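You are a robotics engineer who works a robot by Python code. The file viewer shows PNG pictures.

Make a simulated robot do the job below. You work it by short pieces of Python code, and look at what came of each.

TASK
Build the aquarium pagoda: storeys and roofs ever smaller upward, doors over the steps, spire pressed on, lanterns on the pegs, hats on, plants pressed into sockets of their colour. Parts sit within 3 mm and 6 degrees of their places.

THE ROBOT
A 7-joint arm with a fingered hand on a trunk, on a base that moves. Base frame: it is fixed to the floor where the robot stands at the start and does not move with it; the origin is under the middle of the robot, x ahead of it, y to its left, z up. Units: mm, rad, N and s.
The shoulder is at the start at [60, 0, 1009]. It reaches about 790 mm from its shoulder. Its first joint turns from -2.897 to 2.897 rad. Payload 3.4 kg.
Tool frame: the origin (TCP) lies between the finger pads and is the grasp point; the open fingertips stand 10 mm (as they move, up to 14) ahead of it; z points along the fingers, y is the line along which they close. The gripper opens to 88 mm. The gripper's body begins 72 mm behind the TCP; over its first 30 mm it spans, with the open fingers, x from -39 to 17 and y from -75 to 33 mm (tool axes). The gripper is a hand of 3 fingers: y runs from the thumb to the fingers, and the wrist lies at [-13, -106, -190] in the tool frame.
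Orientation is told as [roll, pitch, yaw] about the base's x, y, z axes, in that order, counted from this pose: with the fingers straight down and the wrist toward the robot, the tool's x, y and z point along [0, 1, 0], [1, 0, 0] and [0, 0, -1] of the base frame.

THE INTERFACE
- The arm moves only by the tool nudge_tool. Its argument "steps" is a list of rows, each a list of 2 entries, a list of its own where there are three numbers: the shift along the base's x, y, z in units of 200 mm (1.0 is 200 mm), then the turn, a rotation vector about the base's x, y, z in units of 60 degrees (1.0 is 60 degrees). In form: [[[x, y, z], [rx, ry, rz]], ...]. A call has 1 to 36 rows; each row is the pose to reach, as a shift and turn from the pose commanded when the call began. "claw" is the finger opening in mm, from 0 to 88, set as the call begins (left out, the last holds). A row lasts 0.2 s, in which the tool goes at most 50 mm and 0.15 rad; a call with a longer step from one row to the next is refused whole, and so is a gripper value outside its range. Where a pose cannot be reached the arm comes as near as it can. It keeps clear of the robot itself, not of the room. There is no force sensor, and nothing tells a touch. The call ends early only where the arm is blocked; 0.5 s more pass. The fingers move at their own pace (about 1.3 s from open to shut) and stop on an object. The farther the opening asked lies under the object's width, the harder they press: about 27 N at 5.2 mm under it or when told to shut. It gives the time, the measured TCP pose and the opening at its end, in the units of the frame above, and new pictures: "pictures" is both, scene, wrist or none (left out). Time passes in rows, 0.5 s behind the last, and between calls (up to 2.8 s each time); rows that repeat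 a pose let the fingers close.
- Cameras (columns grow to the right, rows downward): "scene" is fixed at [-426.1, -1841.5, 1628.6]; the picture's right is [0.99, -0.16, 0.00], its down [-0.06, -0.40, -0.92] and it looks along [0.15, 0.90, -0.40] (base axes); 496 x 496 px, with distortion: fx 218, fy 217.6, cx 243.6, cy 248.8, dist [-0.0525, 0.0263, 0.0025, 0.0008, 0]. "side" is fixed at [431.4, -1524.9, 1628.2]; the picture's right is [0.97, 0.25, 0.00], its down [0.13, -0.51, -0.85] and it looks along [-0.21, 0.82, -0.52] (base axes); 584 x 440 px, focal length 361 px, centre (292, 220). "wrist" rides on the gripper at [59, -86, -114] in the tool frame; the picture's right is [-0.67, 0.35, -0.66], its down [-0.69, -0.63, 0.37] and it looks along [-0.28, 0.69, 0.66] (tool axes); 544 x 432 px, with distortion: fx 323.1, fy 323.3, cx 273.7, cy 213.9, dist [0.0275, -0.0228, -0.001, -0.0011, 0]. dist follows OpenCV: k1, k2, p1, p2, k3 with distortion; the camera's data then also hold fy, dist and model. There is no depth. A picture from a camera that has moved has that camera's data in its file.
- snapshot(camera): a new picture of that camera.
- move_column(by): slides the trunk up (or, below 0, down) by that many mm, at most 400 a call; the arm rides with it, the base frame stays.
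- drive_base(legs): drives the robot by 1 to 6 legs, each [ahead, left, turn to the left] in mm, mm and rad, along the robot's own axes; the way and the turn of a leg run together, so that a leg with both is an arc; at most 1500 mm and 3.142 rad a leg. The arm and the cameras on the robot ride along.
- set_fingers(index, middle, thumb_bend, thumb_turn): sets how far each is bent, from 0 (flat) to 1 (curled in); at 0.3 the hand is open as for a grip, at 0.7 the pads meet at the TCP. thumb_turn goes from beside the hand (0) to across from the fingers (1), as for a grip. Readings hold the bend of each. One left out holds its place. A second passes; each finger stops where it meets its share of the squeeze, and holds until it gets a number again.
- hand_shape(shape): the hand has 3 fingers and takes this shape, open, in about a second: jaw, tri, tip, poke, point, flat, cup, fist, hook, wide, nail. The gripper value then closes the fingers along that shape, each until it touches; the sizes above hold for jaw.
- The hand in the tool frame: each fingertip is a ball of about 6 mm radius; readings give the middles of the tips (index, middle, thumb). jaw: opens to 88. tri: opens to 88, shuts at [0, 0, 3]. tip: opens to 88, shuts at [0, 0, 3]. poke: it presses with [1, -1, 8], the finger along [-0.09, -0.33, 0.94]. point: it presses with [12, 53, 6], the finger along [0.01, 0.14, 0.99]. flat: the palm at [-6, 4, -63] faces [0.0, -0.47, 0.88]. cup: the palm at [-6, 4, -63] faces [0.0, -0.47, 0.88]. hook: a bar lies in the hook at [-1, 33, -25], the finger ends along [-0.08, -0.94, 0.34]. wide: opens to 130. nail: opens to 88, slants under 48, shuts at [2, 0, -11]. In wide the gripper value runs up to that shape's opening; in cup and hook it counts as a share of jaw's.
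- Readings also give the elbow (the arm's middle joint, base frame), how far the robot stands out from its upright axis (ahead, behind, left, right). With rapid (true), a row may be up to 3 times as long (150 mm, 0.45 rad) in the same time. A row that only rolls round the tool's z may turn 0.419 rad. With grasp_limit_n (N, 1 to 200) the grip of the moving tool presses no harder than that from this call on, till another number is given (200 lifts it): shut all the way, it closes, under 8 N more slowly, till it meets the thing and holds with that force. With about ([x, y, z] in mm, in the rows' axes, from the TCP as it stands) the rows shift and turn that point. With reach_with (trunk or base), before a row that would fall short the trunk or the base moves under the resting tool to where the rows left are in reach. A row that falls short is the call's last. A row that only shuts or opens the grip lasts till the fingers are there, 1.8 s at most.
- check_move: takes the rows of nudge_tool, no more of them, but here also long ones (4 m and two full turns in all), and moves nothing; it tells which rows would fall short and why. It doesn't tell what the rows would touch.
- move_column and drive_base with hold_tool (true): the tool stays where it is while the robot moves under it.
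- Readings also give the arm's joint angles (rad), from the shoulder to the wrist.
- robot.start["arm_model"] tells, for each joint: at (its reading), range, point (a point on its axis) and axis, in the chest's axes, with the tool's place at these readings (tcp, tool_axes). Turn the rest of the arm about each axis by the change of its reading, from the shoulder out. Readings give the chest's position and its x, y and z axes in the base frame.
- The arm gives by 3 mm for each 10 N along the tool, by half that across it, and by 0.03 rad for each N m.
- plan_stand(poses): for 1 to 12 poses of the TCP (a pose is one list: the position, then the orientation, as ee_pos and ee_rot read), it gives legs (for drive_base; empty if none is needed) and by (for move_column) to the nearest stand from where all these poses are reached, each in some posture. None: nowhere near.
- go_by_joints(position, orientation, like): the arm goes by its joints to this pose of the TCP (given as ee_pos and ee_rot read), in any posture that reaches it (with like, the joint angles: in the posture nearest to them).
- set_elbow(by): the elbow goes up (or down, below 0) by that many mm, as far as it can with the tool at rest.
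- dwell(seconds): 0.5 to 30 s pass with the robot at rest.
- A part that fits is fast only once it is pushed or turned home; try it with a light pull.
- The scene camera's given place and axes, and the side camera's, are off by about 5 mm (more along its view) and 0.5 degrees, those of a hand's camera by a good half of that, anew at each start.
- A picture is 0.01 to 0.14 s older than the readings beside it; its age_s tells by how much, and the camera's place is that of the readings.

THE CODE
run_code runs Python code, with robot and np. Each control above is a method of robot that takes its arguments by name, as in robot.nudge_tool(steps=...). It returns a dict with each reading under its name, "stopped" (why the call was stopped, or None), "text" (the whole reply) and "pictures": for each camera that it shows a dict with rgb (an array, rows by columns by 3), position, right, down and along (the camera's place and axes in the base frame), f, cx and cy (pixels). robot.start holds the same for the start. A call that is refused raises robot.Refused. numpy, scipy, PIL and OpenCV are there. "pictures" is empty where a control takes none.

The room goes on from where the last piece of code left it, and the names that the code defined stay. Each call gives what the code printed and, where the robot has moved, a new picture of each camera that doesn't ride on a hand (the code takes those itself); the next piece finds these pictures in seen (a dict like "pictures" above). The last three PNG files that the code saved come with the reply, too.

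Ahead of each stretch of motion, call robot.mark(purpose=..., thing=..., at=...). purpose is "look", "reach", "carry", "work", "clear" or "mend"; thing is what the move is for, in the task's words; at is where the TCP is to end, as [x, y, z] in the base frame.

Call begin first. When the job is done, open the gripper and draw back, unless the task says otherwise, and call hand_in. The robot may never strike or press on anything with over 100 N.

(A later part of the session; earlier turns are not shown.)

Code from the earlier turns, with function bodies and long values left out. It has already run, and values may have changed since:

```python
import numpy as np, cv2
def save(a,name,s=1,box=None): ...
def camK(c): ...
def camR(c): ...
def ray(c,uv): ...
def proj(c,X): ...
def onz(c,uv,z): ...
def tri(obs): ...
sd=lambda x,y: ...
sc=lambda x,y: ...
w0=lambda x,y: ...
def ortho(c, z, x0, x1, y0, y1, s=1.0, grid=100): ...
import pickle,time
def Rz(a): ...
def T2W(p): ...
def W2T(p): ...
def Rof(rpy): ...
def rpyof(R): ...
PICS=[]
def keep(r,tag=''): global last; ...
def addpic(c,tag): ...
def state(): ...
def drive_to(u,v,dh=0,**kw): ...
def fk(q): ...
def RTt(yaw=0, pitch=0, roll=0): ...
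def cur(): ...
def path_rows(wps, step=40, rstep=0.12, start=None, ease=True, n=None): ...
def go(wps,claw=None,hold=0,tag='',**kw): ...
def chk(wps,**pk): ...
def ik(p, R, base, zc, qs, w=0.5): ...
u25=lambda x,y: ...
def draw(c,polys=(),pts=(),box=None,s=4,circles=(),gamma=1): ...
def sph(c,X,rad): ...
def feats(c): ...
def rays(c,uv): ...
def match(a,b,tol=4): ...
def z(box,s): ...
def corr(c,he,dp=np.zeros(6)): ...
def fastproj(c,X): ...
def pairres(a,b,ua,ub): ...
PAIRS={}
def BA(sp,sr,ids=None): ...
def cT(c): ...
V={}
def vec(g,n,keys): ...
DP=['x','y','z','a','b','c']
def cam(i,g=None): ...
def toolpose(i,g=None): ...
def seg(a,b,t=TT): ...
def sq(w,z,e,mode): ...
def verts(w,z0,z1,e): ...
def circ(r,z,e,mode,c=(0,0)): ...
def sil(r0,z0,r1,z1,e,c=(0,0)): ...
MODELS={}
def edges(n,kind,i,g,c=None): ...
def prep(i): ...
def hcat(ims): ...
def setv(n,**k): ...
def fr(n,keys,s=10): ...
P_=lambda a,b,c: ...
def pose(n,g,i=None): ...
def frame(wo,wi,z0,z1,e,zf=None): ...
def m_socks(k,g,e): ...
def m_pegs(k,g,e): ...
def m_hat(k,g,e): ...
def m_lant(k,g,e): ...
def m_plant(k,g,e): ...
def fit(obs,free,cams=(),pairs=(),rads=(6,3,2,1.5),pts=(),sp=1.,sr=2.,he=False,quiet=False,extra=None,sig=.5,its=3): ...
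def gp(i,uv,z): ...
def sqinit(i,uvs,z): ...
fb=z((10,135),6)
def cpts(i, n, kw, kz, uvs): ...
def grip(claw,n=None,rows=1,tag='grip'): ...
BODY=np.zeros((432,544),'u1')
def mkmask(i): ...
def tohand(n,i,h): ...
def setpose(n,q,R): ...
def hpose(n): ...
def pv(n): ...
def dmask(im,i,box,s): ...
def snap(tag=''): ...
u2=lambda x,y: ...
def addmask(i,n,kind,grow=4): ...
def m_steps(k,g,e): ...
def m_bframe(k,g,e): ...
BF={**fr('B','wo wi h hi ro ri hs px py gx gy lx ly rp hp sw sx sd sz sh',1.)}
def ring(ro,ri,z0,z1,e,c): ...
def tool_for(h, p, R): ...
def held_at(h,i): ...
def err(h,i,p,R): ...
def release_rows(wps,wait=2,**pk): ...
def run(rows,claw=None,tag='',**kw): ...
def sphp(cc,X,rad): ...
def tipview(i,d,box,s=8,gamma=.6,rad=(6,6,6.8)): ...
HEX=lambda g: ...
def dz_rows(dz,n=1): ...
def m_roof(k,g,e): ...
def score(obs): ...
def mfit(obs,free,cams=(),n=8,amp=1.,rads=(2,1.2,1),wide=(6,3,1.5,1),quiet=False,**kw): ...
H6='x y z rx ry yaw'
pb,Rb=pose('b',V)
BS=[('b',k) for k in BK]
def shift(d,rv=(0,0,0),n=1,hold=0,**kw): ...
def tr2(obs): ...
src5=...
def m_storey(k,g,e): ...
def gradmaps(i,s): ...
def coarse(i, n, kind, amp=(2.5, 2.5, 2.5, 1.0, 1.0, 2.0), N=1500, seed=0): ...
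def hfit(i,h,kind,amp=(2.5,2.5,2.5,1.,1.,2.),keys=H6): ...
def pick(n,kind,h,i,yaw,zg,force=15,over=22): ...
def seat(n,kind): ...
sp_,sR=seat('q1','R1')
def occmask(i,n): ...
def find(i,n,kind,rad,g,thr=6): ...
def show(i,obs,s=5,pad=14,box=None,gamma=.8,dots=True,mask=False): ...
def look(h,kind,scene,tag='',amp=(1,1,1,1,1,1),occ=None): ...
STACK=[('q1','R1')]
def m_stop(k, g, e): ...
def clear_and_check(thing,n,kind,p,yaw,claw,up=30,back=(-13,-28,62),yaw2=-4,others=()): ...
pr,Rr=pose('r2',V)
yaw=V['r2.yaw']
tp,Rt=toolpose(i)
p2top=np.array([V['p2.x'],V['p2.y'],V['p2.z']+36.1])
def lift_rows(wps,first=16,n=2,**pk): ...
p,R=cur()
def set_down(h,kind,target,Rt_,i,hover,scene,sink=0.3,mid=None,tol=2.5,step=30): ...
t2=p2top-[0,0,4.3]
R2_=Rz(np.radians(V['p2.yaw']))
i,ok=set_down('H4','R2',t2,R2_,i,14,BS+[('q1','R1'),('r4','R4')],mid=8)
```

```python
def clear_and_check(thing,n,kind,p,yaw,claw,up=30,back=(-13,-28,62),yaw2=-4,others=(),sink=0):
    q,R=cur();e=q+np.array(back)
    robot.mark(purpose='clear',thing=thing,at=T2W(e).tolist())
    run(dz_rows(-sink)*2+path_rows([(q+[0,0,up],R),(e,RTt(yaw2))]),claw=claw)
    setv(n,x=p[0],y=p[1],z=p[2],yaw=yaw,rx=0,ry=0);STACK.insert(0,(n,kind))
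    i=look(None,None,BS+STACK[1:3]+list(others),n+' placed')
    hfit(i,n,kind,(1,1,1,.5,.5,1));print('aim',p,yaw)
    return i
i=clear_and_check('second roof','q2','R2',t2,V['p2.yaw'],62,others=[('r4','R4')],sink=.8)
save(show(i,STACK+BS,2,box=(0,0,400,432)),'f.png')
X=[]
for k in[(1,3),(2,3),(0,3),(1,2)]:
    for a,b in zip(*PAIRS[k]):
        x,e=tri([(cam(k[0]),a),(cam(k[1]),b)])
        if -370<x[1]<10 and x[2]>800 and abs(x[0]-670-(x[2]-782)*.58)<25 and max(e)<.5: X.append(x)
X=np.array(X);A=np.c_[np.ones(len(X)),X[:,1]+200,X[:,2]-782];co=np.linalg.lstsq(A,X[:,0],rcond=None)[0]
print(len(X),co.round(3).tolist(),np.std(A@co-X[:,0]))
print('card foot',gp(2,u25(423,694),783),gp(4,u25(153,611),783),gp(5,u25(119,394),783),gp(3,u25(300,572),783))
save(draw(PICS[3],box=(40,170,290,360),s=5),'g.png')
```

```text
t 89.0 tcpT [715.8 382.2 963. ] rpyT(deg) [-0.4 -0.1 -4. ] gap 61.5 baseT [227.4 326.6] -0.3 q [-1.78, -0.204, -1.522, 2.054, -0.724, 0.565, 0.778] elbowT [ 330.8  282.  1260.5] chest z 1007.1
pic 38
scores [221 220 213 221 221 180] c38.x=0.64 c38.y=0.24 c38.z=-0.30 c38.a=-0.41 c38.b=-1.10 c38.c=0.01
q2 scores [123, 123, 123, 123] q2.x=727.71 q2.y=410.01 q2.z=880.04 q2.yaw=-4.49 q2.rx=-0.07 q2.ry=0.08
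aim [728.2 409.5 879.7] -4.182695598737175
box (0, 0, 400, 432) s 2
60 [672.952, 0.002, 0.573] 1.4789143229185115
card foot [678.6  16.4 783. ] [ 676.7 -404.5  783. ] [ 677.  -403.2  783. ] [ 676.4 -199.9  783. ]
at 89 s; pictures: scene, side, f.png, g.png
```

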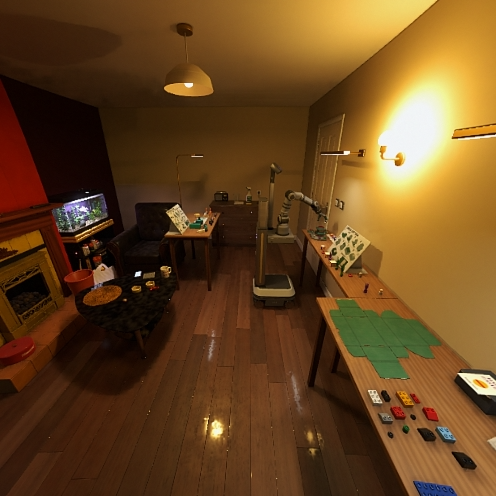

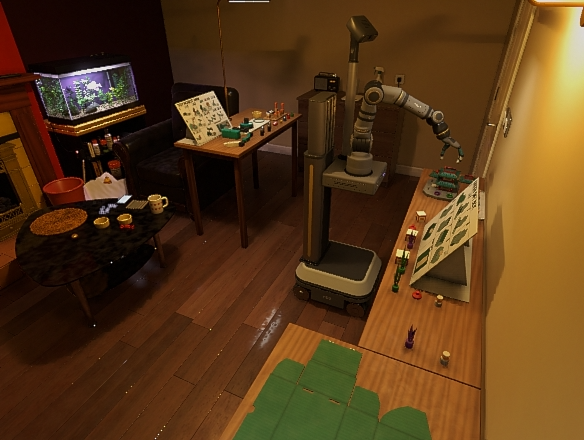

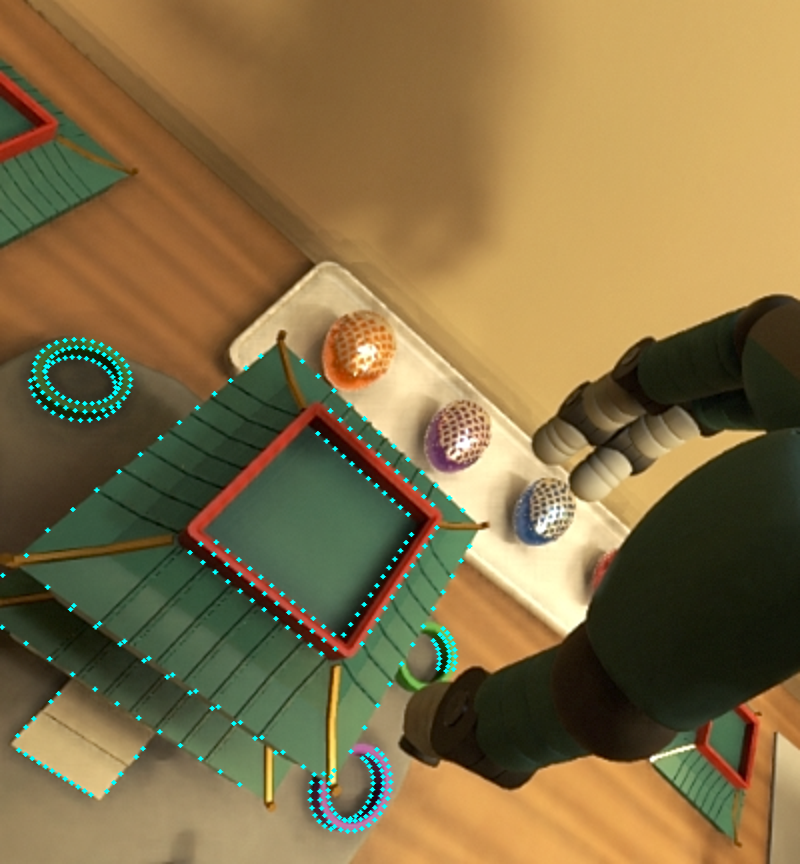

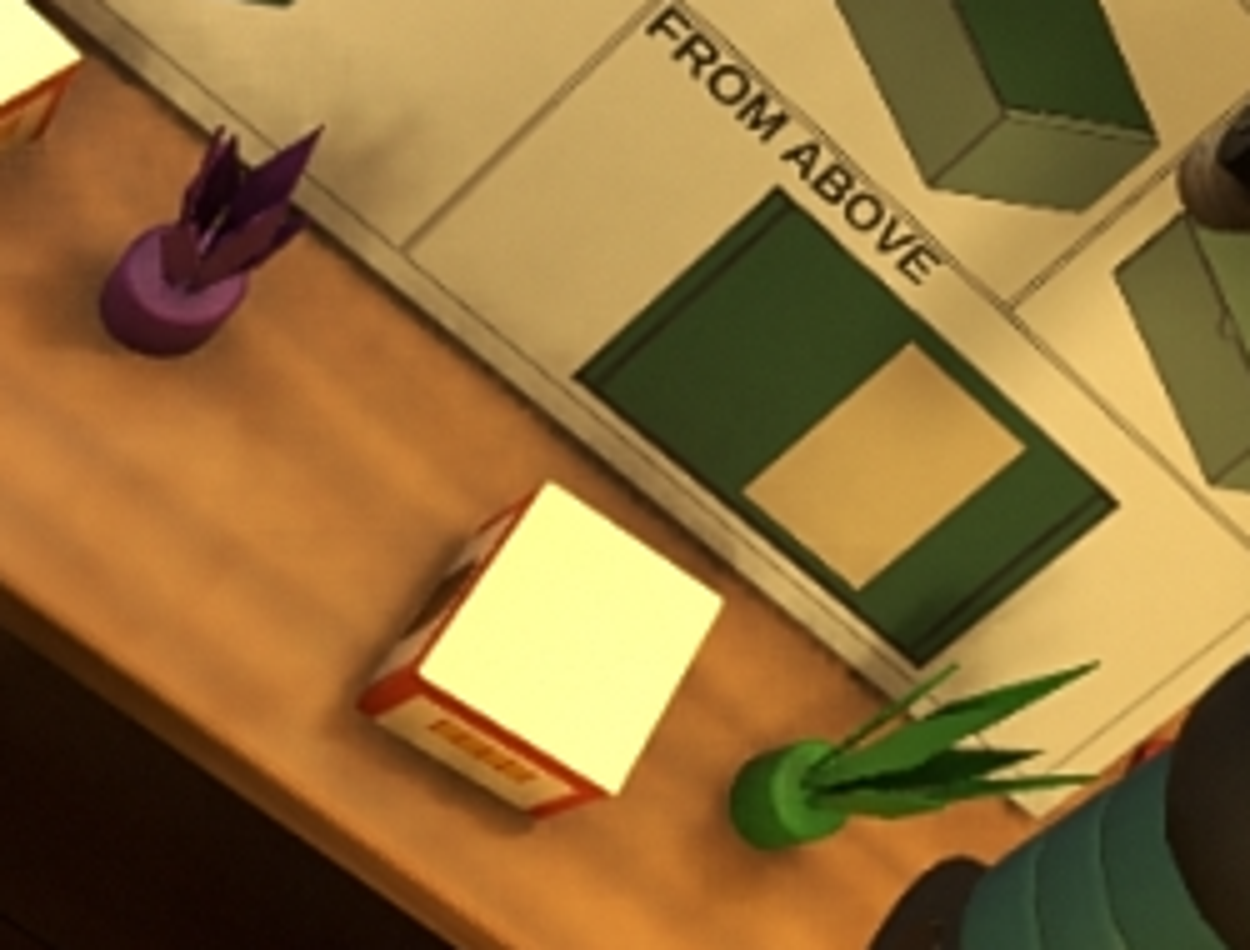

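```python
ps,Rs=pose('s3',V);yaw=V['s3.yaw']
robot.mark(purpose='reach',thing='third storey',at=T2W(ps+[0,0,26]).tolist())
drive_to(228,55);state()
c=snap('d s3')
W1=[([655,-10,955],RTt(-2)),([627,-200,935],RTt(3)),(ps+[0,6,110],RTt(yaw)),(ps+[0,2,72],RTt(yaw))]
chk(W1)
go(W1,claw=62)
i=look(None,None,[('s3','S3')],'s3 hover',occ=[])
tp,Rt=toolpose(i);print(tp-ps,np.degrees(rpyof(Rt)))
save(show(i,[('s3','S3')],2,box=(0,0,544,432)),'g.png')
```

```text
t 91.1 tcpT [718.1 120.  963.5] rpyT(deg) [-0.3 -0.1 -3.8] gap 61.5 baseT [227.6  60.9] 0.0 q [-1.784, -0.204, -1.524, 2.054, -0.726, 0.567, 0.78] elbowT [ 333.    17.1 1262.3] chest z 1007.1
pic 39
every row is in reach
fingertips at the last pose, as now bent (base frame): [[605.0, -374.0, 851.0], [605.0, -389.0, 851.0], [531.0, -372.0, 853.0]]
t 94.3 tcpT [ 626.4 -272.   853.7] rpyT(deg) [ 0.4 -0.2  5.2] gap 61.5 baseT [227.6  61.1] 0.0 q [-1.208, -1.218, -1.726, 1.723, -0.925, 0.784, -0.515] elbowT [ 237.  -180.5 1095.3] chest z 1007.8
["joints allow a turn about the tool's z of: [3.491, -1.571]"]
pic 40
scores [49 85 51 79 85 86] c40.x=-0.41 c40.y=0.93 c40.z=0.61 c40.a=0.38 c40.b=0.03 c40.c=0.30
[ 0.1 -0.3 72.7] [ 0.3 -0.3  5.1]
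box (0, 0, 544, 432) s 2
at 94 s; pictures: scene, side, g.png
```

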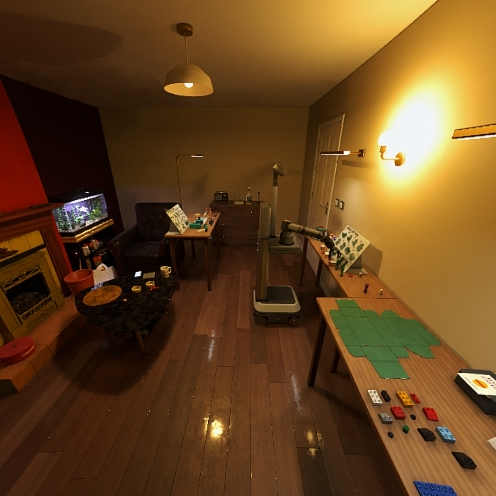

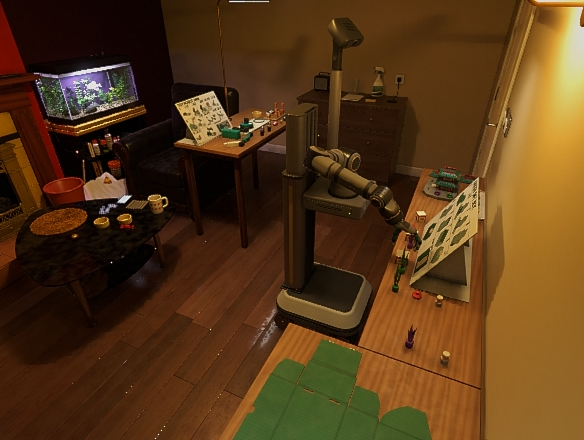

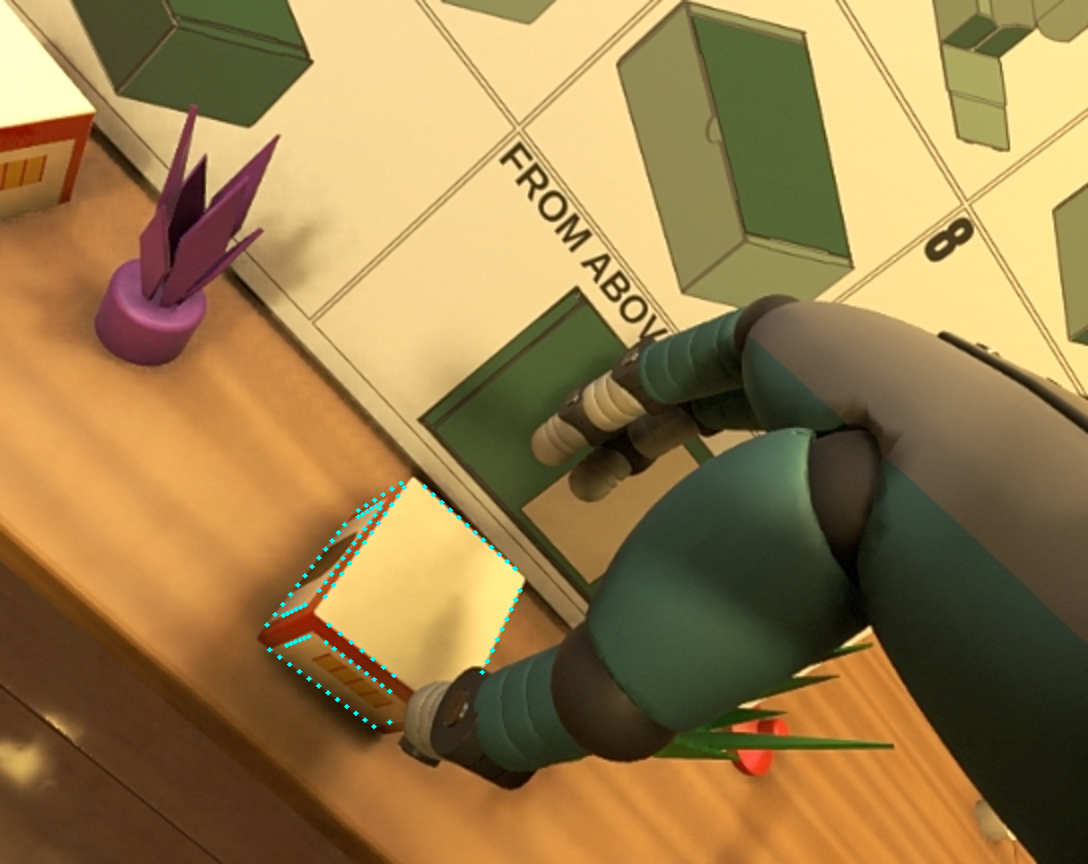

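```python
f5=z((40,170),5)
A_=[u2(*p) for p in[(893,745),(872,645),(838,677),(786,713)]];B_=[f5(*p) for p in[(1101,661),(1098,778),(1042,752),(958,664),(1020,790)]]
for a in A_:
    for b in B_:
        X,e=tr2([(40,a),(3,b)])
        if e[0]<1: print(X,e)
print('purple tips')
A_=[u2(*p) for p in[(194,104),(279,135),(205,155),(262,229),(248,176)]];B_=[f5(*p) for p in[(324,125),(220,126),(236,135),(305,215)]]
for a in A_:
    for b in B_:
        X,e=tr2([(40,a),(3,b)])
        if e[0]<.7: print(X,e)
```

```text
[ 631.7 -349.   896.9] [0.0, 0.0]
[ 650.8 -339.5  896.7] [0.3, 0.3]
[ 618.4 -304.2  916.9] [0.9, 0.9]
[ 644.6 -351.8  867.7] [0.1, 0.1]
purple tips
[ 637.7 -160.8  862.6] [0.0, 0.0]
[ 650.6 -170.9  862. ] [0.1, 0.1]
[ 648.3 -160.7  843.4] [0.2, 0.2]
[ 689.  -163.1  794.7] [0.6, 0.6]
[ 645.7 -179.2  843. ] [0.6, 0.6]
at 94 s; pictures: none, as the robot has not moved
```

```python
i=pick('s3','S3','H5',40,V['s3.yaw'],26)
s3p,s3R=seat('q2','R2')
p,R=cur()
W2=[(p+[0,0,45],R),([628,-225,935],RTt(12)),([645,60,975],RTt(50)),([700,345,990],RTt(82))]
chk(W2+[(s3p+[0,0,45],RTt(85.6)),(s3p+[0,0,26],RTt(85.6))])
```

```text
t 95.5 tcpT [ 626.6 -268.9  805.9] rpyT(deg) [-0.1  0.2  5.2] gap 61.5 baseT [227.6  61.1] 0.0 q [-1.248, -1.223, -1.861, 1.742, -0.927, 0.656, -0.546] elbowT [ 239.8 -183.2 1086.1] chest z 1007.6
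["joints allow a turn about the tool's z of: [0.524, -1.745]"]
t 97.4 tcpT [ 626.3 -269.   805.8] rpyT(deg) [-0.1  0.2  5.2] gap 38.5 baseT [227.6  61.1] 0.0 q [-1.248, -1.223, -1.861, 1.742, -0.927, 0.656, -0.546] elbowT [ 239.8 -183.2 1086.1] chest z 1007.6
[[5.5, 25.4, 3.6], [-10.0, 26.0, 2.5], [-0.3, -27.0, 3.2]] [0.52, 0.52, 0.55, 1.0]
pic 41
H5 scores [27, 52, 53, 53] H5.x=-0.81 H5.y=-1.92 H5.z=-25.46 H5.rx=0.33 H5.ry=-0.15 H5.yaw=-0.57
every row is in reach
fingertips at the last pose, as now bent (base frame): [[791.0, 301.0, 921.0], [805.0, 298.0, 921.0], [782.0, 249.0, 921.0]]
at 97 s; pictures: scene, side
```

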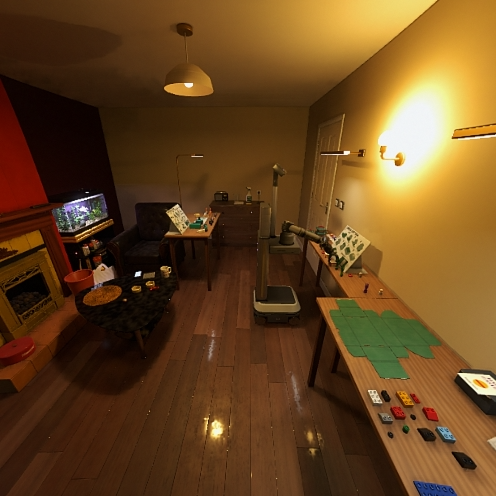

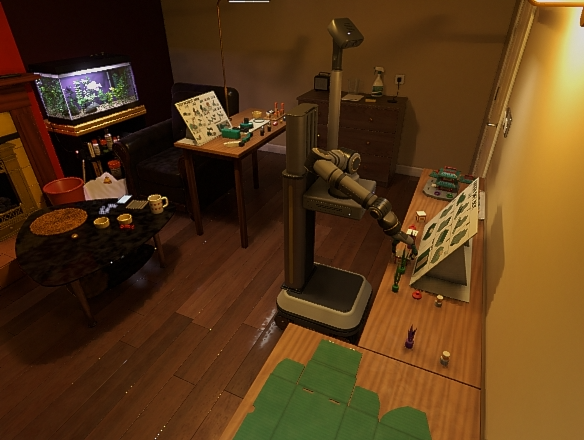

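```python
robot.mark(purpose='carry',thing='third storey',at=T2W(s3p+[0,0,26]).tolist())
go(W2)
i=look('H5','S3',BS+STACK[:3],'s3 approach')
save(show(i,[('H5','S3')]+STACK+BS,2,box=(0,0,544,432)),'f.png')
```

```text
t 102.6 tcpT [699.5 345.1 990.6] rpyT(deg) [-0.2  0.2 81.9] gap 38.5 baseT [227.6  61.1] 0.0 q [-2.695, -0.932, -1.672, 1.435, -0.6, 1.007, -0.569] elbowT [ 496.5   -0.6 1160.3] chest z 1007.6
["joints allow a turn about the tool's z of: [1.396, -0.349]"]
pic 42
H5 scores [42, 45, 44, 44] H5.x=-0.92 H5.y=-1.67 H5.z=-24.62 H5.rx=0.29 H5.ry=-0.27 H5.yaw=0.85
scores [233 233 167 233 233 233] c42.x=0.49 c42.y=0.43 c42.z=0.37 c42.a=1.47 c42.b=2.12 c42.c=-1.44
box (0, 0, 544, 432) s 2
at 103 s; pictures: scene, side, f.png
```

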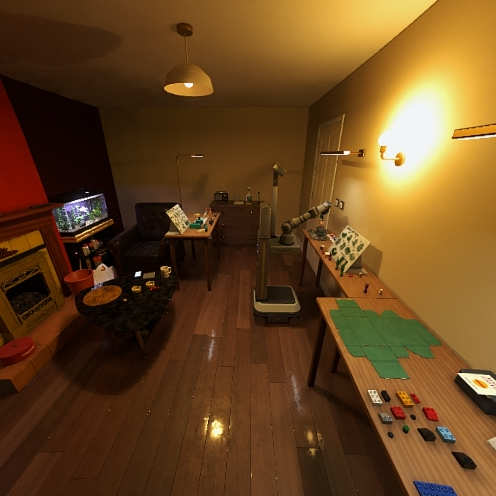

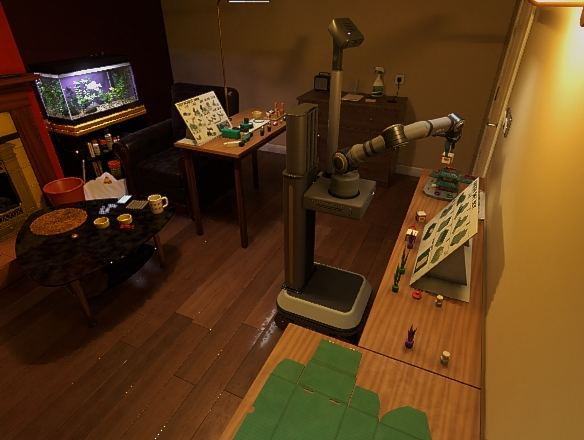

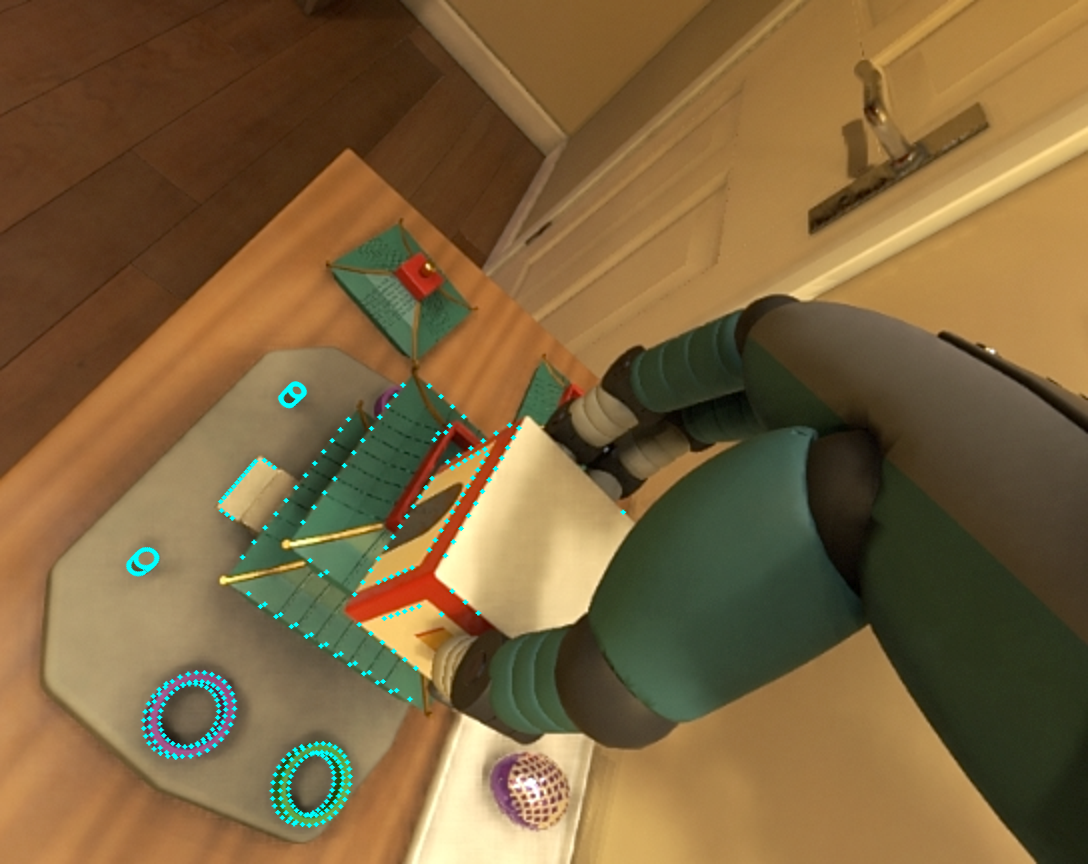

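```python
def mkmask(i,tipz=1.5):
    c=PICS[i];ft=np.array(c['read']['fingertips']);cc=cam(i);tp,Rt=toolpose(i);u=fastproj(cc,tp+(ft+[0,0,1.5])@Rt.T)
    uf=fastproj(cc,tp+(ft+([0,0,0] if tipz>0 else [0,5,-11]))@Rt.T)
    m=BODY.copy();a=np.linspace(0,6.28,20)
    cir=lambda p,r:np.c_[p[0]+r*np.cos(a),p[1]+r*np.sin(a)]
    mid=fastproj(cc,tp+Rt@(ft[2]*[1,.6,0]+[0,-20,-16]))[0]
    for P in([cir(u[2],21),cir(mid,26)],[cir(mid,26),cir((310,335),34)],[cir(uf[0],13),cir((300,208),17)],[cir((300,208),17),cir((370,182),24)],[cir(uf[1],13),cir((345,215),14)]):
        cv2.fillConvexPoly(m,cv2.convexHull(np.vstack(P).astype('f4')).astype('i4'),255)
    c['mask']=m;return m
def look(h,kind,scene,tag='',amp=(1,1,1,1,1,1),occ=None):
    c=snap(tag);i=c['i']
    if h:
        if kind[0]=='S' and kind[1].isdigit(): mkmask(i,-1)
        hfit(i,h,kind,amp);addmask(i,h,kind,8)
    for n,k in (STACK if occ is None else occ): addmask(i,n,k,6)
    if scene: mfit([(i,n,k) for n,k in scene],{},cams=[i],n=4)
    return i
mkmask(42,-1);mkmask(41,-1)
fit([(40,'s3','S3'),(3,'s3','S3'),(42,'H5','S3')],{**fr('S','post',1),**fr('H5',H6,2)},rads=(2,1.2,1))
hfit(42,'H5','S3')
save(show(42,[('H5','S3')],6,mask=True),'f.png')
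```

```text
S.post=4.56(0.1) H5.x=-1.15(0.2) H5.y=-1.51(0.1) H5.z=-24.15(0.3) H5.rx=0.26(0.1) H5.ry=-0.30(0.2) H5.yaw=0.48(0.1)
40:s3:108/0.14 3:s3:129/0.09 42:H5:76/0.16
H5 scores [63, 63, 63, 63] H5.x=-1.17 H5.y=-1.50 H5.z=-24.11 H5.rx=0.25 H5.ry=-0.30 H5.yaw=0.47
box (162, 197, 337, 377) s 6
at 103 s; pictures: f.png
```

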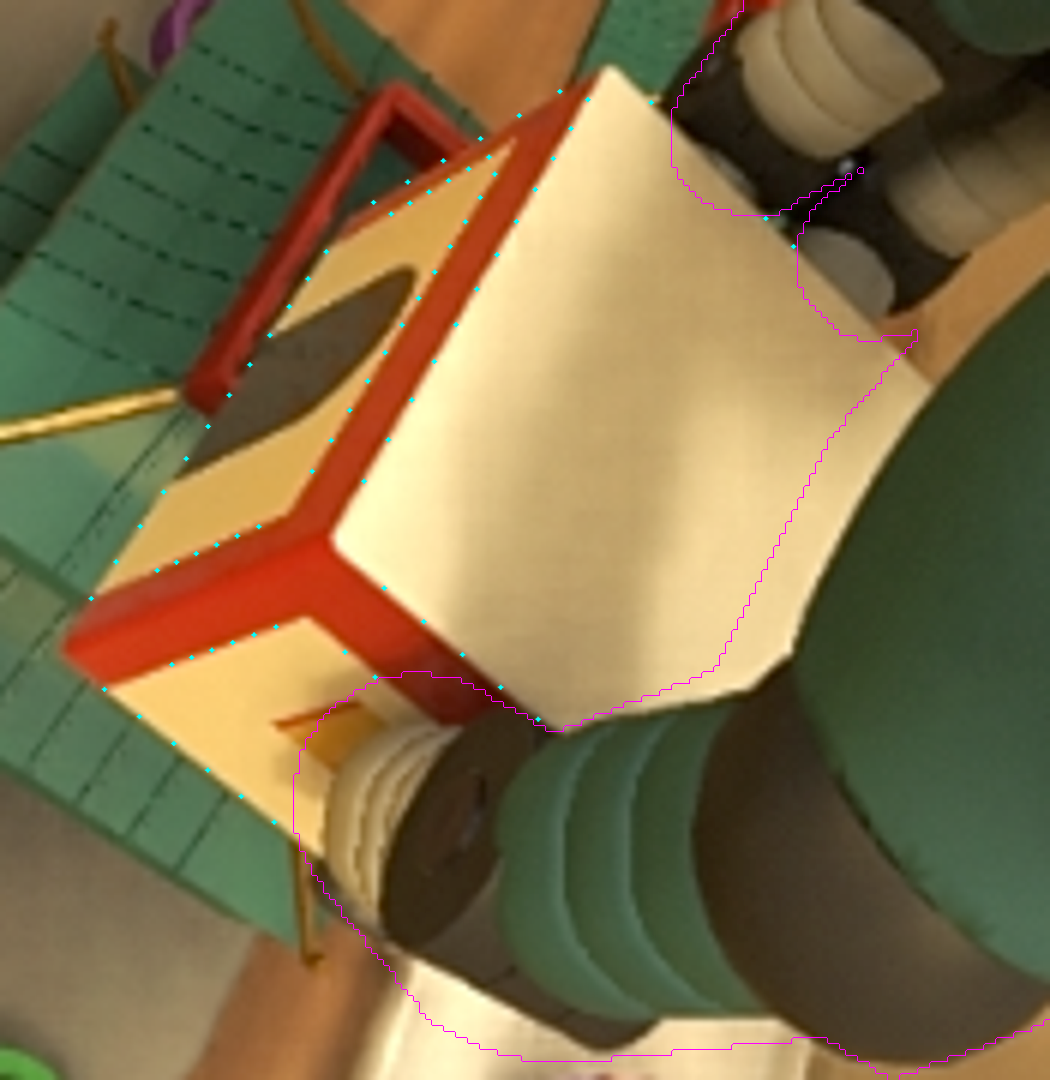

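```python
exec(src5.split('def gradmaps')[0].replace("pw=g['S.post']","pw=w*.1"))
Rt3=Rz(np.radians(V['q2.yaw']+90))
i,ok=set_down('H5','S3',s3p,Rt3,42,18,BS+STACK[:3],sink=.6)
save(show(i,[('H5','S3')]+STACK+BS,3,box=(0,130,400,432),dots=False),'f.png')
```

```text
t 103.6 tcpT [713.4 378.9 975.3] rpyT(deg) [-0.1  0.3 84.6] gap 38.5 baseT [227.6  61.1] 0.0 q [-2.862, -1.138, -1.583, 1.267, -0.85, 1.117, -0.518] elbowT [ 527.8   28.3 1118.9] chest z 1006.9
['out of reach, approached as far as the arm can: row 3 (row 3: joint 1 at its end (1 is at the shoulder); short by 19.0 mm and 0.017 rad)', "joints allow a turn about the tool's z of: [1.047, 0.0]"]
pic 43
H5 scores [61, 61, 61, 61] H5.x=-1.14 H5.y=-1.42 H5.z=-24.16 H5.rx=0.35 H5.ry=-0.29 H5.yaw=0.47
scores [217 216 129 217 217 206] c43.x=-0.90 c43.y=0.45 c43.z=0.85 c43.a=-3.37 c43.b=-1.41 c43.c=-2.09
held - target [-11.6 -31.8  55.9] rot [-0.2  0.2 -0.5] cam corr [-0.9  0.4  0.8 -3.4 -1.4 -2.1]
OFF, not lowering
box (0, 130, 400, 432) s 3
at 104 s; pictures: scene, side, f.png
```

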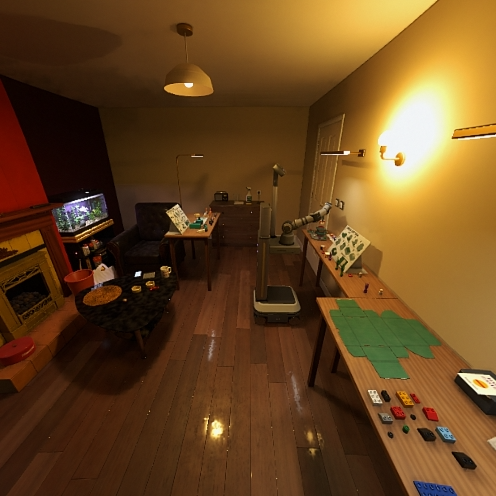

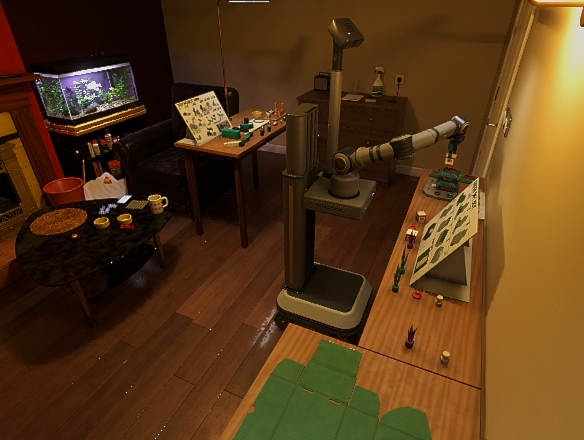

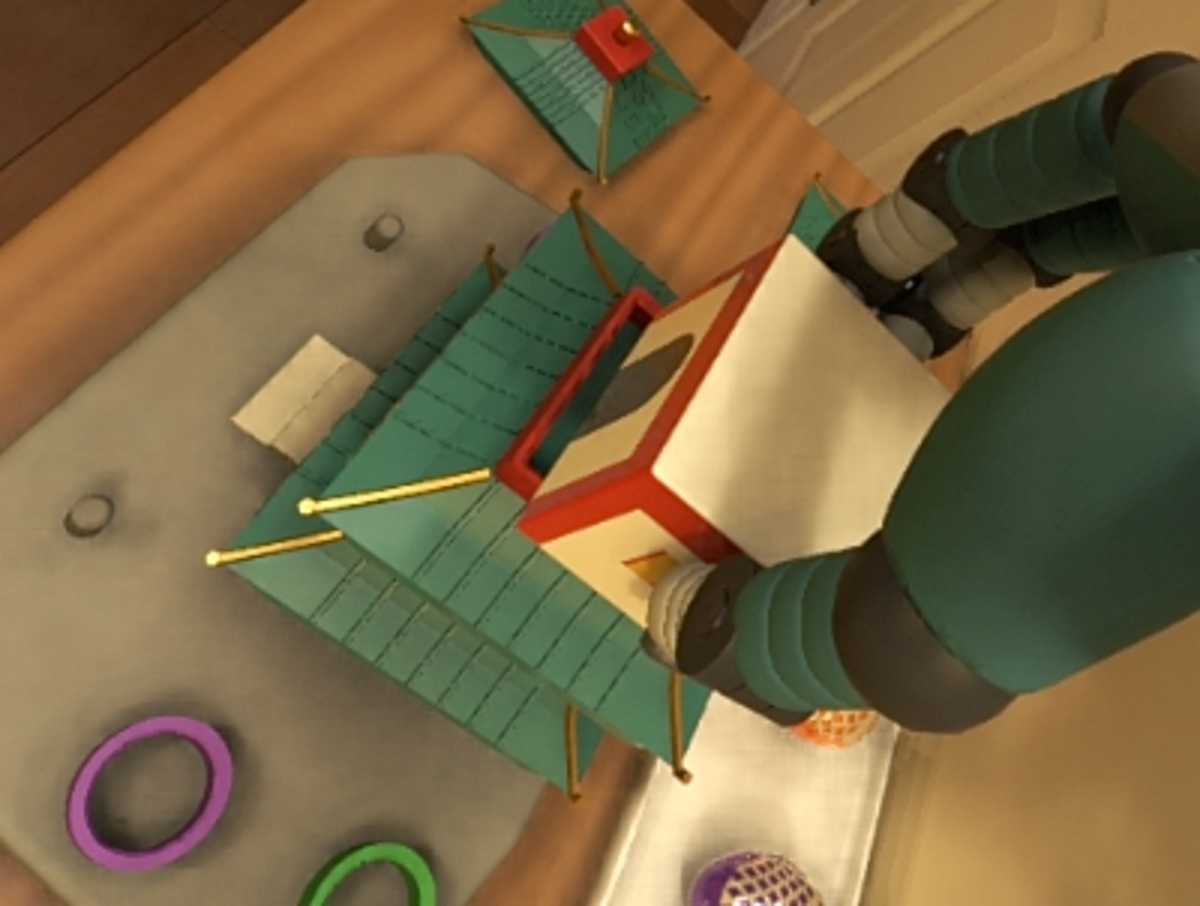

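```python
r=drive_to(232,215,hold_tool=True);state()
i=look('H5','S3',BS+STACK[:3],'s3 approach2')
tg,Rg=tool_for('H5',s3p,Rt3)
chk([(tg+[-3,-8,34],Rg),(tg+[0,0,18],Rg),(tg,Rg),(tg+[0,0,30],Rg)],start=toolpose(i),step=25)
```

```text
t 107.2 tcpT [714.3 377.7 974.7] rpyT(deg) [-0.2  0.2 84.6] gap 38.2 baseT [231.2 214.9] 0.3 q [-2.346, -1.178, -1.428, 1.566, -0.775, 1.196, -0.7] elbowT [ 487.6   66.3 1110.9] chest z 1005.8
pic 44
H5 scores [60, 60, 60, 60] H5.x=-1.49 H5.y=-1.00 H5.z=-24.38 H5.rx=1.09 H5.ry=0.40 H5.yaw=-0.47
scores [202 210 110 213 211 191] c44.x=-0.55 c44.y=1.58 c44.z=1.12 c44.a=-3.56 c44.b=-1.65 c44.c=-2.36
every row is in reach
fingertips at the last pose, as now bent (base frame): [[788.0, 303.0, 945.0], [803.0, 299.0, 945.0], [780.0, 250.0, 947.0]]
at 107 s; pictures: scene, side
```

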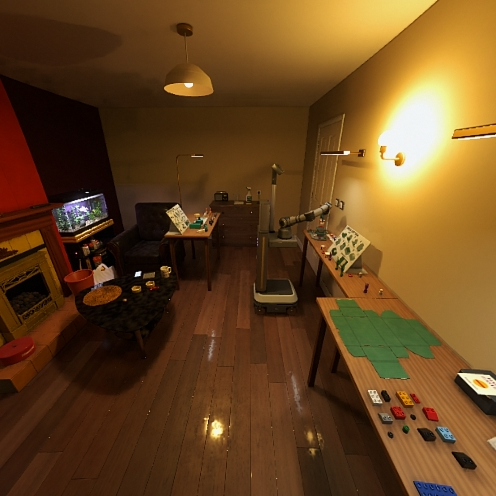

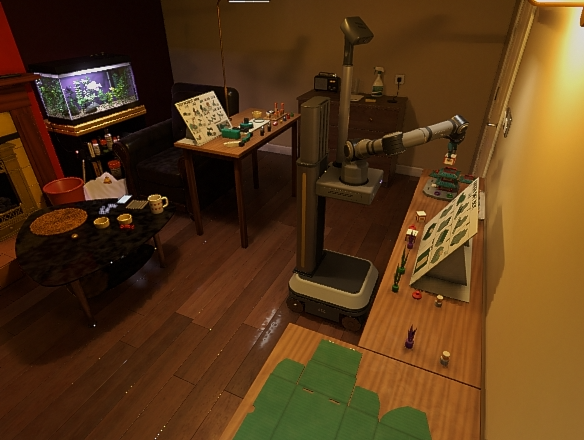

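```python
i,ok=set_down('H5','S3',s3p,Rt3,44,18,BS+STACK[:3],sink=.6)
save(show(i,[('H5','S3')]+STACK+BS,3,box=(0,130,400,432),dots=False),'f.png')
```

```text
t 108.3 tcpT [725.4 412.3 938. ] rpyT(deg) [-0.9 -0.7 86.1] gap 38.2 baseT [231.2 214.7] 0.3 q [-2.447, -1.211, -1.531, 1.545, -0.803, 1.089, -0.731] elbowT [ 503.3   88.  1101. ] chest z 1007.6
["joints allow a turn about the tool's z of: [2.269, -0.698]"]
pic 45
H5 scores [59, 59, 59, 59] H5.x=-1.56 H5.y=-0.96 H5.z=-24.36 H5.rx=1.19 H5.ry=0.47 H5.yaw=-0.47
scores [ 94  98  55 102  99  68] c45.x=-1.16 c45.y=0.98 c45.z=-0.04 c45.a=-1.82 c45.b=-1.90 c45.c=-1.38
held - target [-0.5  0.2 18.4] rot [0.  0.1 0.1] cam corr [-1.2  1.  -0.  -1.8 -1.9 -1.4]
t 109.3 tcpT [726.  410.4 919.4] rpyT(deg) [-1.  -0.7 86.1] gap 38.2 baseT [231.2 214.7] 0.3 q [-2.445, -1.213, -1.58, 1.566, -0.792, 1.04, -0.757] elbowT [ 503.9   85.8 1097.6] chest z 1007.3
["joints allow a turn about the tool's z of: [2.269, -0.873]"]
pic 46
H5 scores [54, 58, 58, 58] H5.x=0.72 H5.y=-1.74 H5.z=-25.96 H5.rx=1.19 H5.ry=-0.49 H5.yaw=0.27
scores [46 75 38 76 73 66] c46.x=0.04 c46.y=1.90 c46.z=1.99 c46.a=-4.11 c46.b=-1.30 c46.c=-0.38
held - target [ 1.8  2.3 -0.8] rot [1.  0.  0.9] cam corr [ 0.   1.9  2.  -4.1 -1.3 -0.4]
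box (0, 130, 400, 432) s 3
at 109 s; pictures: scene, side, f.png
```

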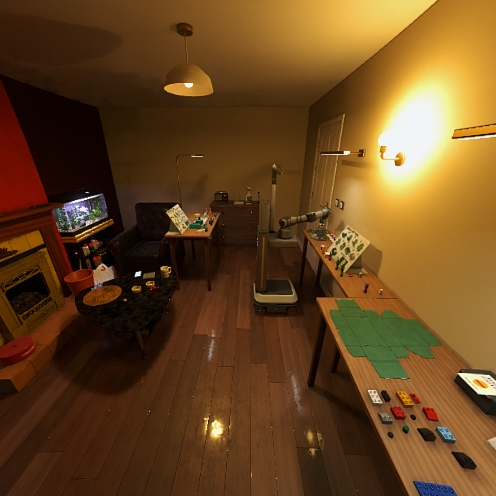

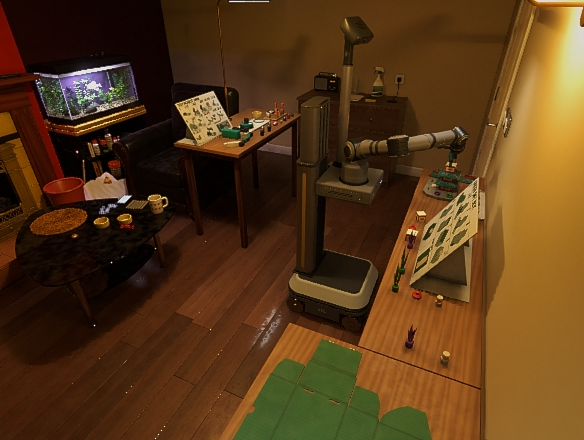

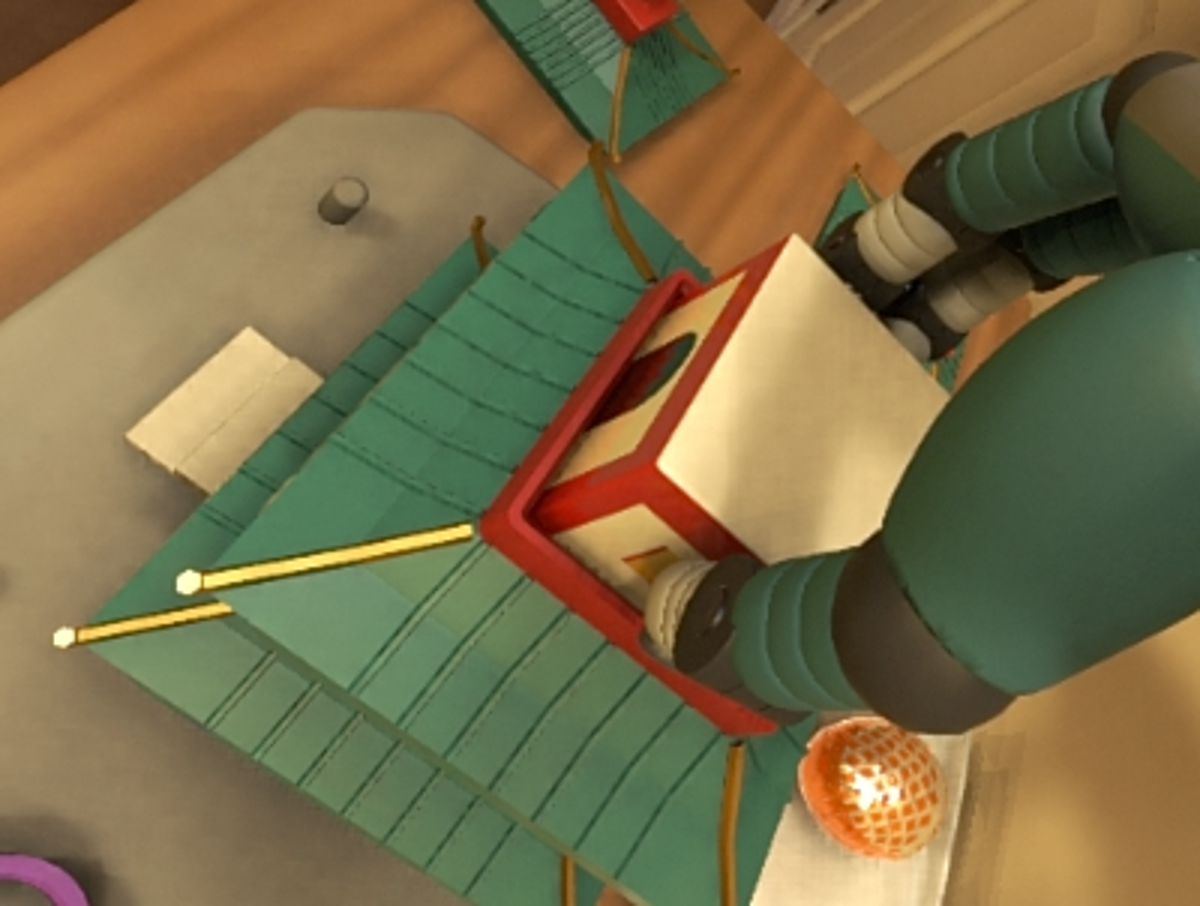

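```python
i=clear_and_check('third storey','p3','S3t',s3p,V['q2.yaw'],62,back=(-5,-25,65),yaw2=74)
save(show(i,STACK+BS,2,box=(0,100,400,432)),'f.png')
pr,Rr=pose('r3',V);yaw=V['r3.yaw']
print('wall/table back edge',gp(9,u2(440,278),782),gp(9,u2(250,85),782),gp(33,u2(840,650),782))
print('spire',tr2([(2,fb(1003,462)),(33,u2(771,730))]),tr2([(2,fb(1003,462)),(10,u25(1034,1071))]))
W3=[([745,250,975],RTt(40)),([800,125,905],RTt(2)),(pr+[0,0,58],RTt(yaw))]
chk(W3+[(pr+[0,0,24],RTt(yaw))],start=toolpose(i))
```

```text
t 112.6 tcpT [722.4 386.8 983.4] rpyT(deg) [-0.1  0.1 74.1] gap 62.6 baseT [231.2 214.7] 0.3 q [-2.323, -1.044, -1.492, 1.6, -0.724, 1.056, -0.548] elbowT [ 473.7   73.9 1140.3] chest z 1007.2
pic 47
scores [134 136  70 138 138 142] c47.x=-0.49 c47.y=0.24 c47.z=-0.65 c47.a=-3.75 c47.b=-3.10 c47.c=-0.85
p3 scores [82, 84, 84, 84] p3.x=729.14 p3.y=410.81 p3.z=895.53 p3.yaw=-4.27 p3.rx=0.10 p3.ry=-0.23
aim [727.7 410.  896. ] -4.485373551807019
box (0, 100, 400, 432) s 2
wall/table back edge [918. 136. 782.] [921.4 287.2 782. ] [877.2  -0.1 782. ]
spire (array([734.8,  71.7, 828.4]), [0.5, 0.5]) (array([735.3,  71.9, 827.8]), [0.4, 0.4])
every row is in reach
fingertips at the last pose, as now bent (base frame): [[866.0, -58.0, 801.0], [861.0, -73.0, 801.0], [793.0, -41.0, 802.0]]
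at 113 s; pictures: scene, side, f.png
```

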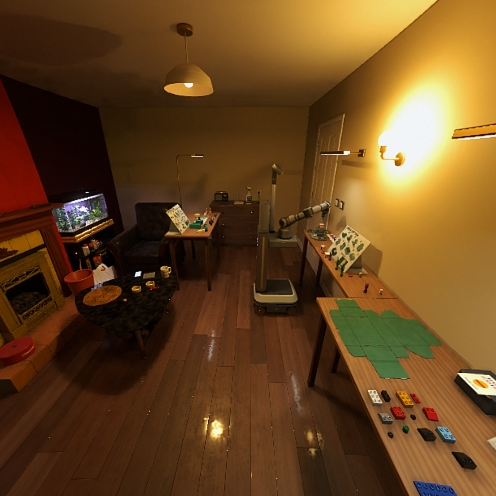

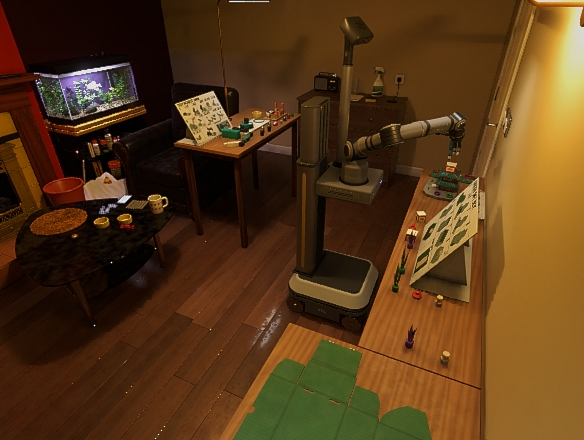

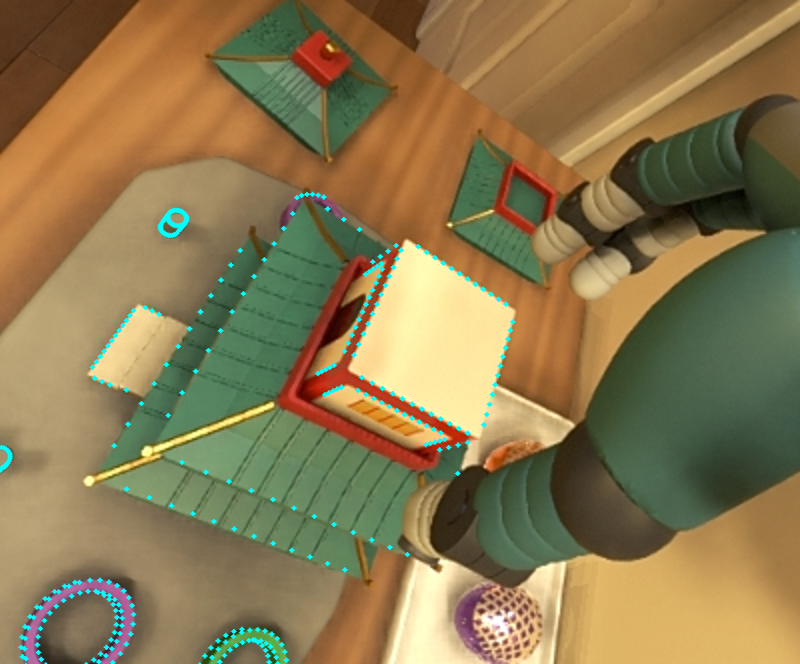

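```python
robot.mark(purpose='reach',thing='third roof',at=T2W(pr+[0,0,24]).tolist())
go(W3,start=toolpose(i),claw=62)
i=look(None,None,[('r3','R3')],'r3 hover',occ=[])
tp,Rt=toolpose(i);print(tp-pr,np.degrees(rpyof(Rt)))
save(show(i,[('r3','R3')],2,box=(0,0,544,432)),'g.png')
# joint refinement over the views of the pagoda
G=[]
for j in(0,1,10,11,13,20,24,29,32,35,38,42,43,44,47):
    G+=[(j,n,k) for n,k in BS]
G+=[(j,'q1','R1') for j in(24,29,30,32,35,38,42,43,44,47)]+[(j,'q2','R2') for j in(38,42,43,44,45,47)]+[(47,'p3','S3t'),(32,'p2','S2t'),(35,'p2','S2t')]+[(j,'r4','R4') for j in(0,1,36,37,38,47)]
G+=[(j,'r2','R2') for j in(1,2,9,14,33)]+[(j,'r3','R3') for j in(2,14,i)]+[(j,'s1','S1') for j in(3,4,5,6)]+[(j,'r1','R1') for j in(4,5,15,16,17)]+[(j,'s2','S2') for j in(4,5,26)]+[(j,'s3','S3') for j in(3,40)]+[(j,'s5','S5') for j in(2,9)]
GF={'T.z':3,**fr('b','x y z yaw',3),**fr('q1','x y z yaw',3),**fr('q2','x y z yaw',3),**fr('p3','x y z yaw',3),**fr('p2','x y z yaw',3),**BF,**fr('R','t zt zb zf th zi',.5)}
for n in('r1','r2','r3','r4'): GF.update({**fr(n,'x y yaw',3),**fr(n.upper(),'W wo',.5)})
for n in('s1','s2','s3','s5'): GF.update({**fr(n,'x y yaw',3),**fr(n.upper(),'w h',.5)})
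t=time.time()
fit(G,GF,cams=sorted({o[0] for o in G}),pairs=list(PAIRS),rads=(1.5,1.2),he=True,extra=HEX,quiet=True);print(time.time()-t)
print(pv('he'),V['T.z']);[print(pv(n)) for n in('b','q1','p2','q2','p3','r3','r4','R','R3','R4','B')]
print(np.array([vec(V,'c%d'%j,DP) for j in(38,42,43,44,45,47)]))
```

```text
t 115.9 tcpT [826.3  94.3 838.2] rpyT(deg) [ 0.1  0.2 -7.2] gap 62.6 baseT [231.2 214.7] 0.3 q [-2.199, -0.836, -2.246, 1.639, -1.175, 0.456, 0.656] elbowT [ 437.6   62.  1165. ] chest z 1007.1
["joints allow a turn about the tool's z of: [1.745, -1.396]"]
pic 48
scores [137 137  74  84 137 137] c48.x=0.07 c48.y=0.62 c48.z=-0.56 c48.a=-0.75 c48.b=0.61 c48.c=-1.39
[-1.5 -2.9 58.1] [ 0.1  0.2 -7.3]
box (0, 0, 544, 432) s 2
24.818263292312622
he.x=-1.06 he.y=4.34 he.z=4.16 he.a=-6.68 he.b=0.40 he.c=0.66 781.6289523061544
b.x=727.74 b.y=410.17 b.z=799.60 b.yaw=-4.33
q1.x=727.68 q1.y=410.23 q1.z=831.79 q1.yaw=-4.25 q1.rx=-0.08 q1.ry=-0.07
p2.x=728.60 p2.y=409.23 p2.z=847.29 p2.yaw=-4.05 p2.rx=0.01 p2.ry=0.14
q2.x=727.82 q2.y=409.87 q2.z=879.46 q2.yaw=-4.49 q2.rx=-0.07 q2.ry=0.08
p3.x=729.16 p3.y=410.76 p3.z=895.19 p3.yaw=-4.25 p3.rx=0.10 p3.ry=-0.23
r3.x=826.74 r3.y=96.18 r3.yaw=-6.86
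r4.x=830.35 r4.y=597.91 r4.yaw=-1.07
R.t=4.98 R.zt=25.07 R.zb=16.70 R.zf=16.06 R.th=3.00 R.dW=0.18 R.ro=0.07 R.zi=23.98
R3.W=89.85 R3.wo=47.58
R4.W=83.99 R4.wo=41.88
B.wo=68.94 B.wi=59.75 B.h=8.18 B.ro=14.72 B.ri=11.60 B.hs=8.44 B.px=-25.95 B.py=88.79 B.gx=32.01 B.gy=88.84 B.lx=-76.36 B.ly=52.05 B.rp=3.58 B.hp=11.36 B.sw=31.74 B.sx=-35.12 B.sd=11.20 B.sz=7.77 B.sh=2.52 B.hi=7.32
[[ 0.6 -0.1 -0.3  0.5 -0.7 -0.2]
 [ 0.6  0.5  0.   1.6  2.3 -1.3]
 [-0.3 -0.5  0.3 -0.1  0.6 -1.2]
 [-0.   0.6  0.7 -0.   0.1 -1.8]
 [-0.5  0.3 -0.6  0.3  0.1  0. ]
 [-0.2 -0.5 -0.8 -1.1 -2.  -0.5]]
at 116 s; pictures: scene, side, g.png
```

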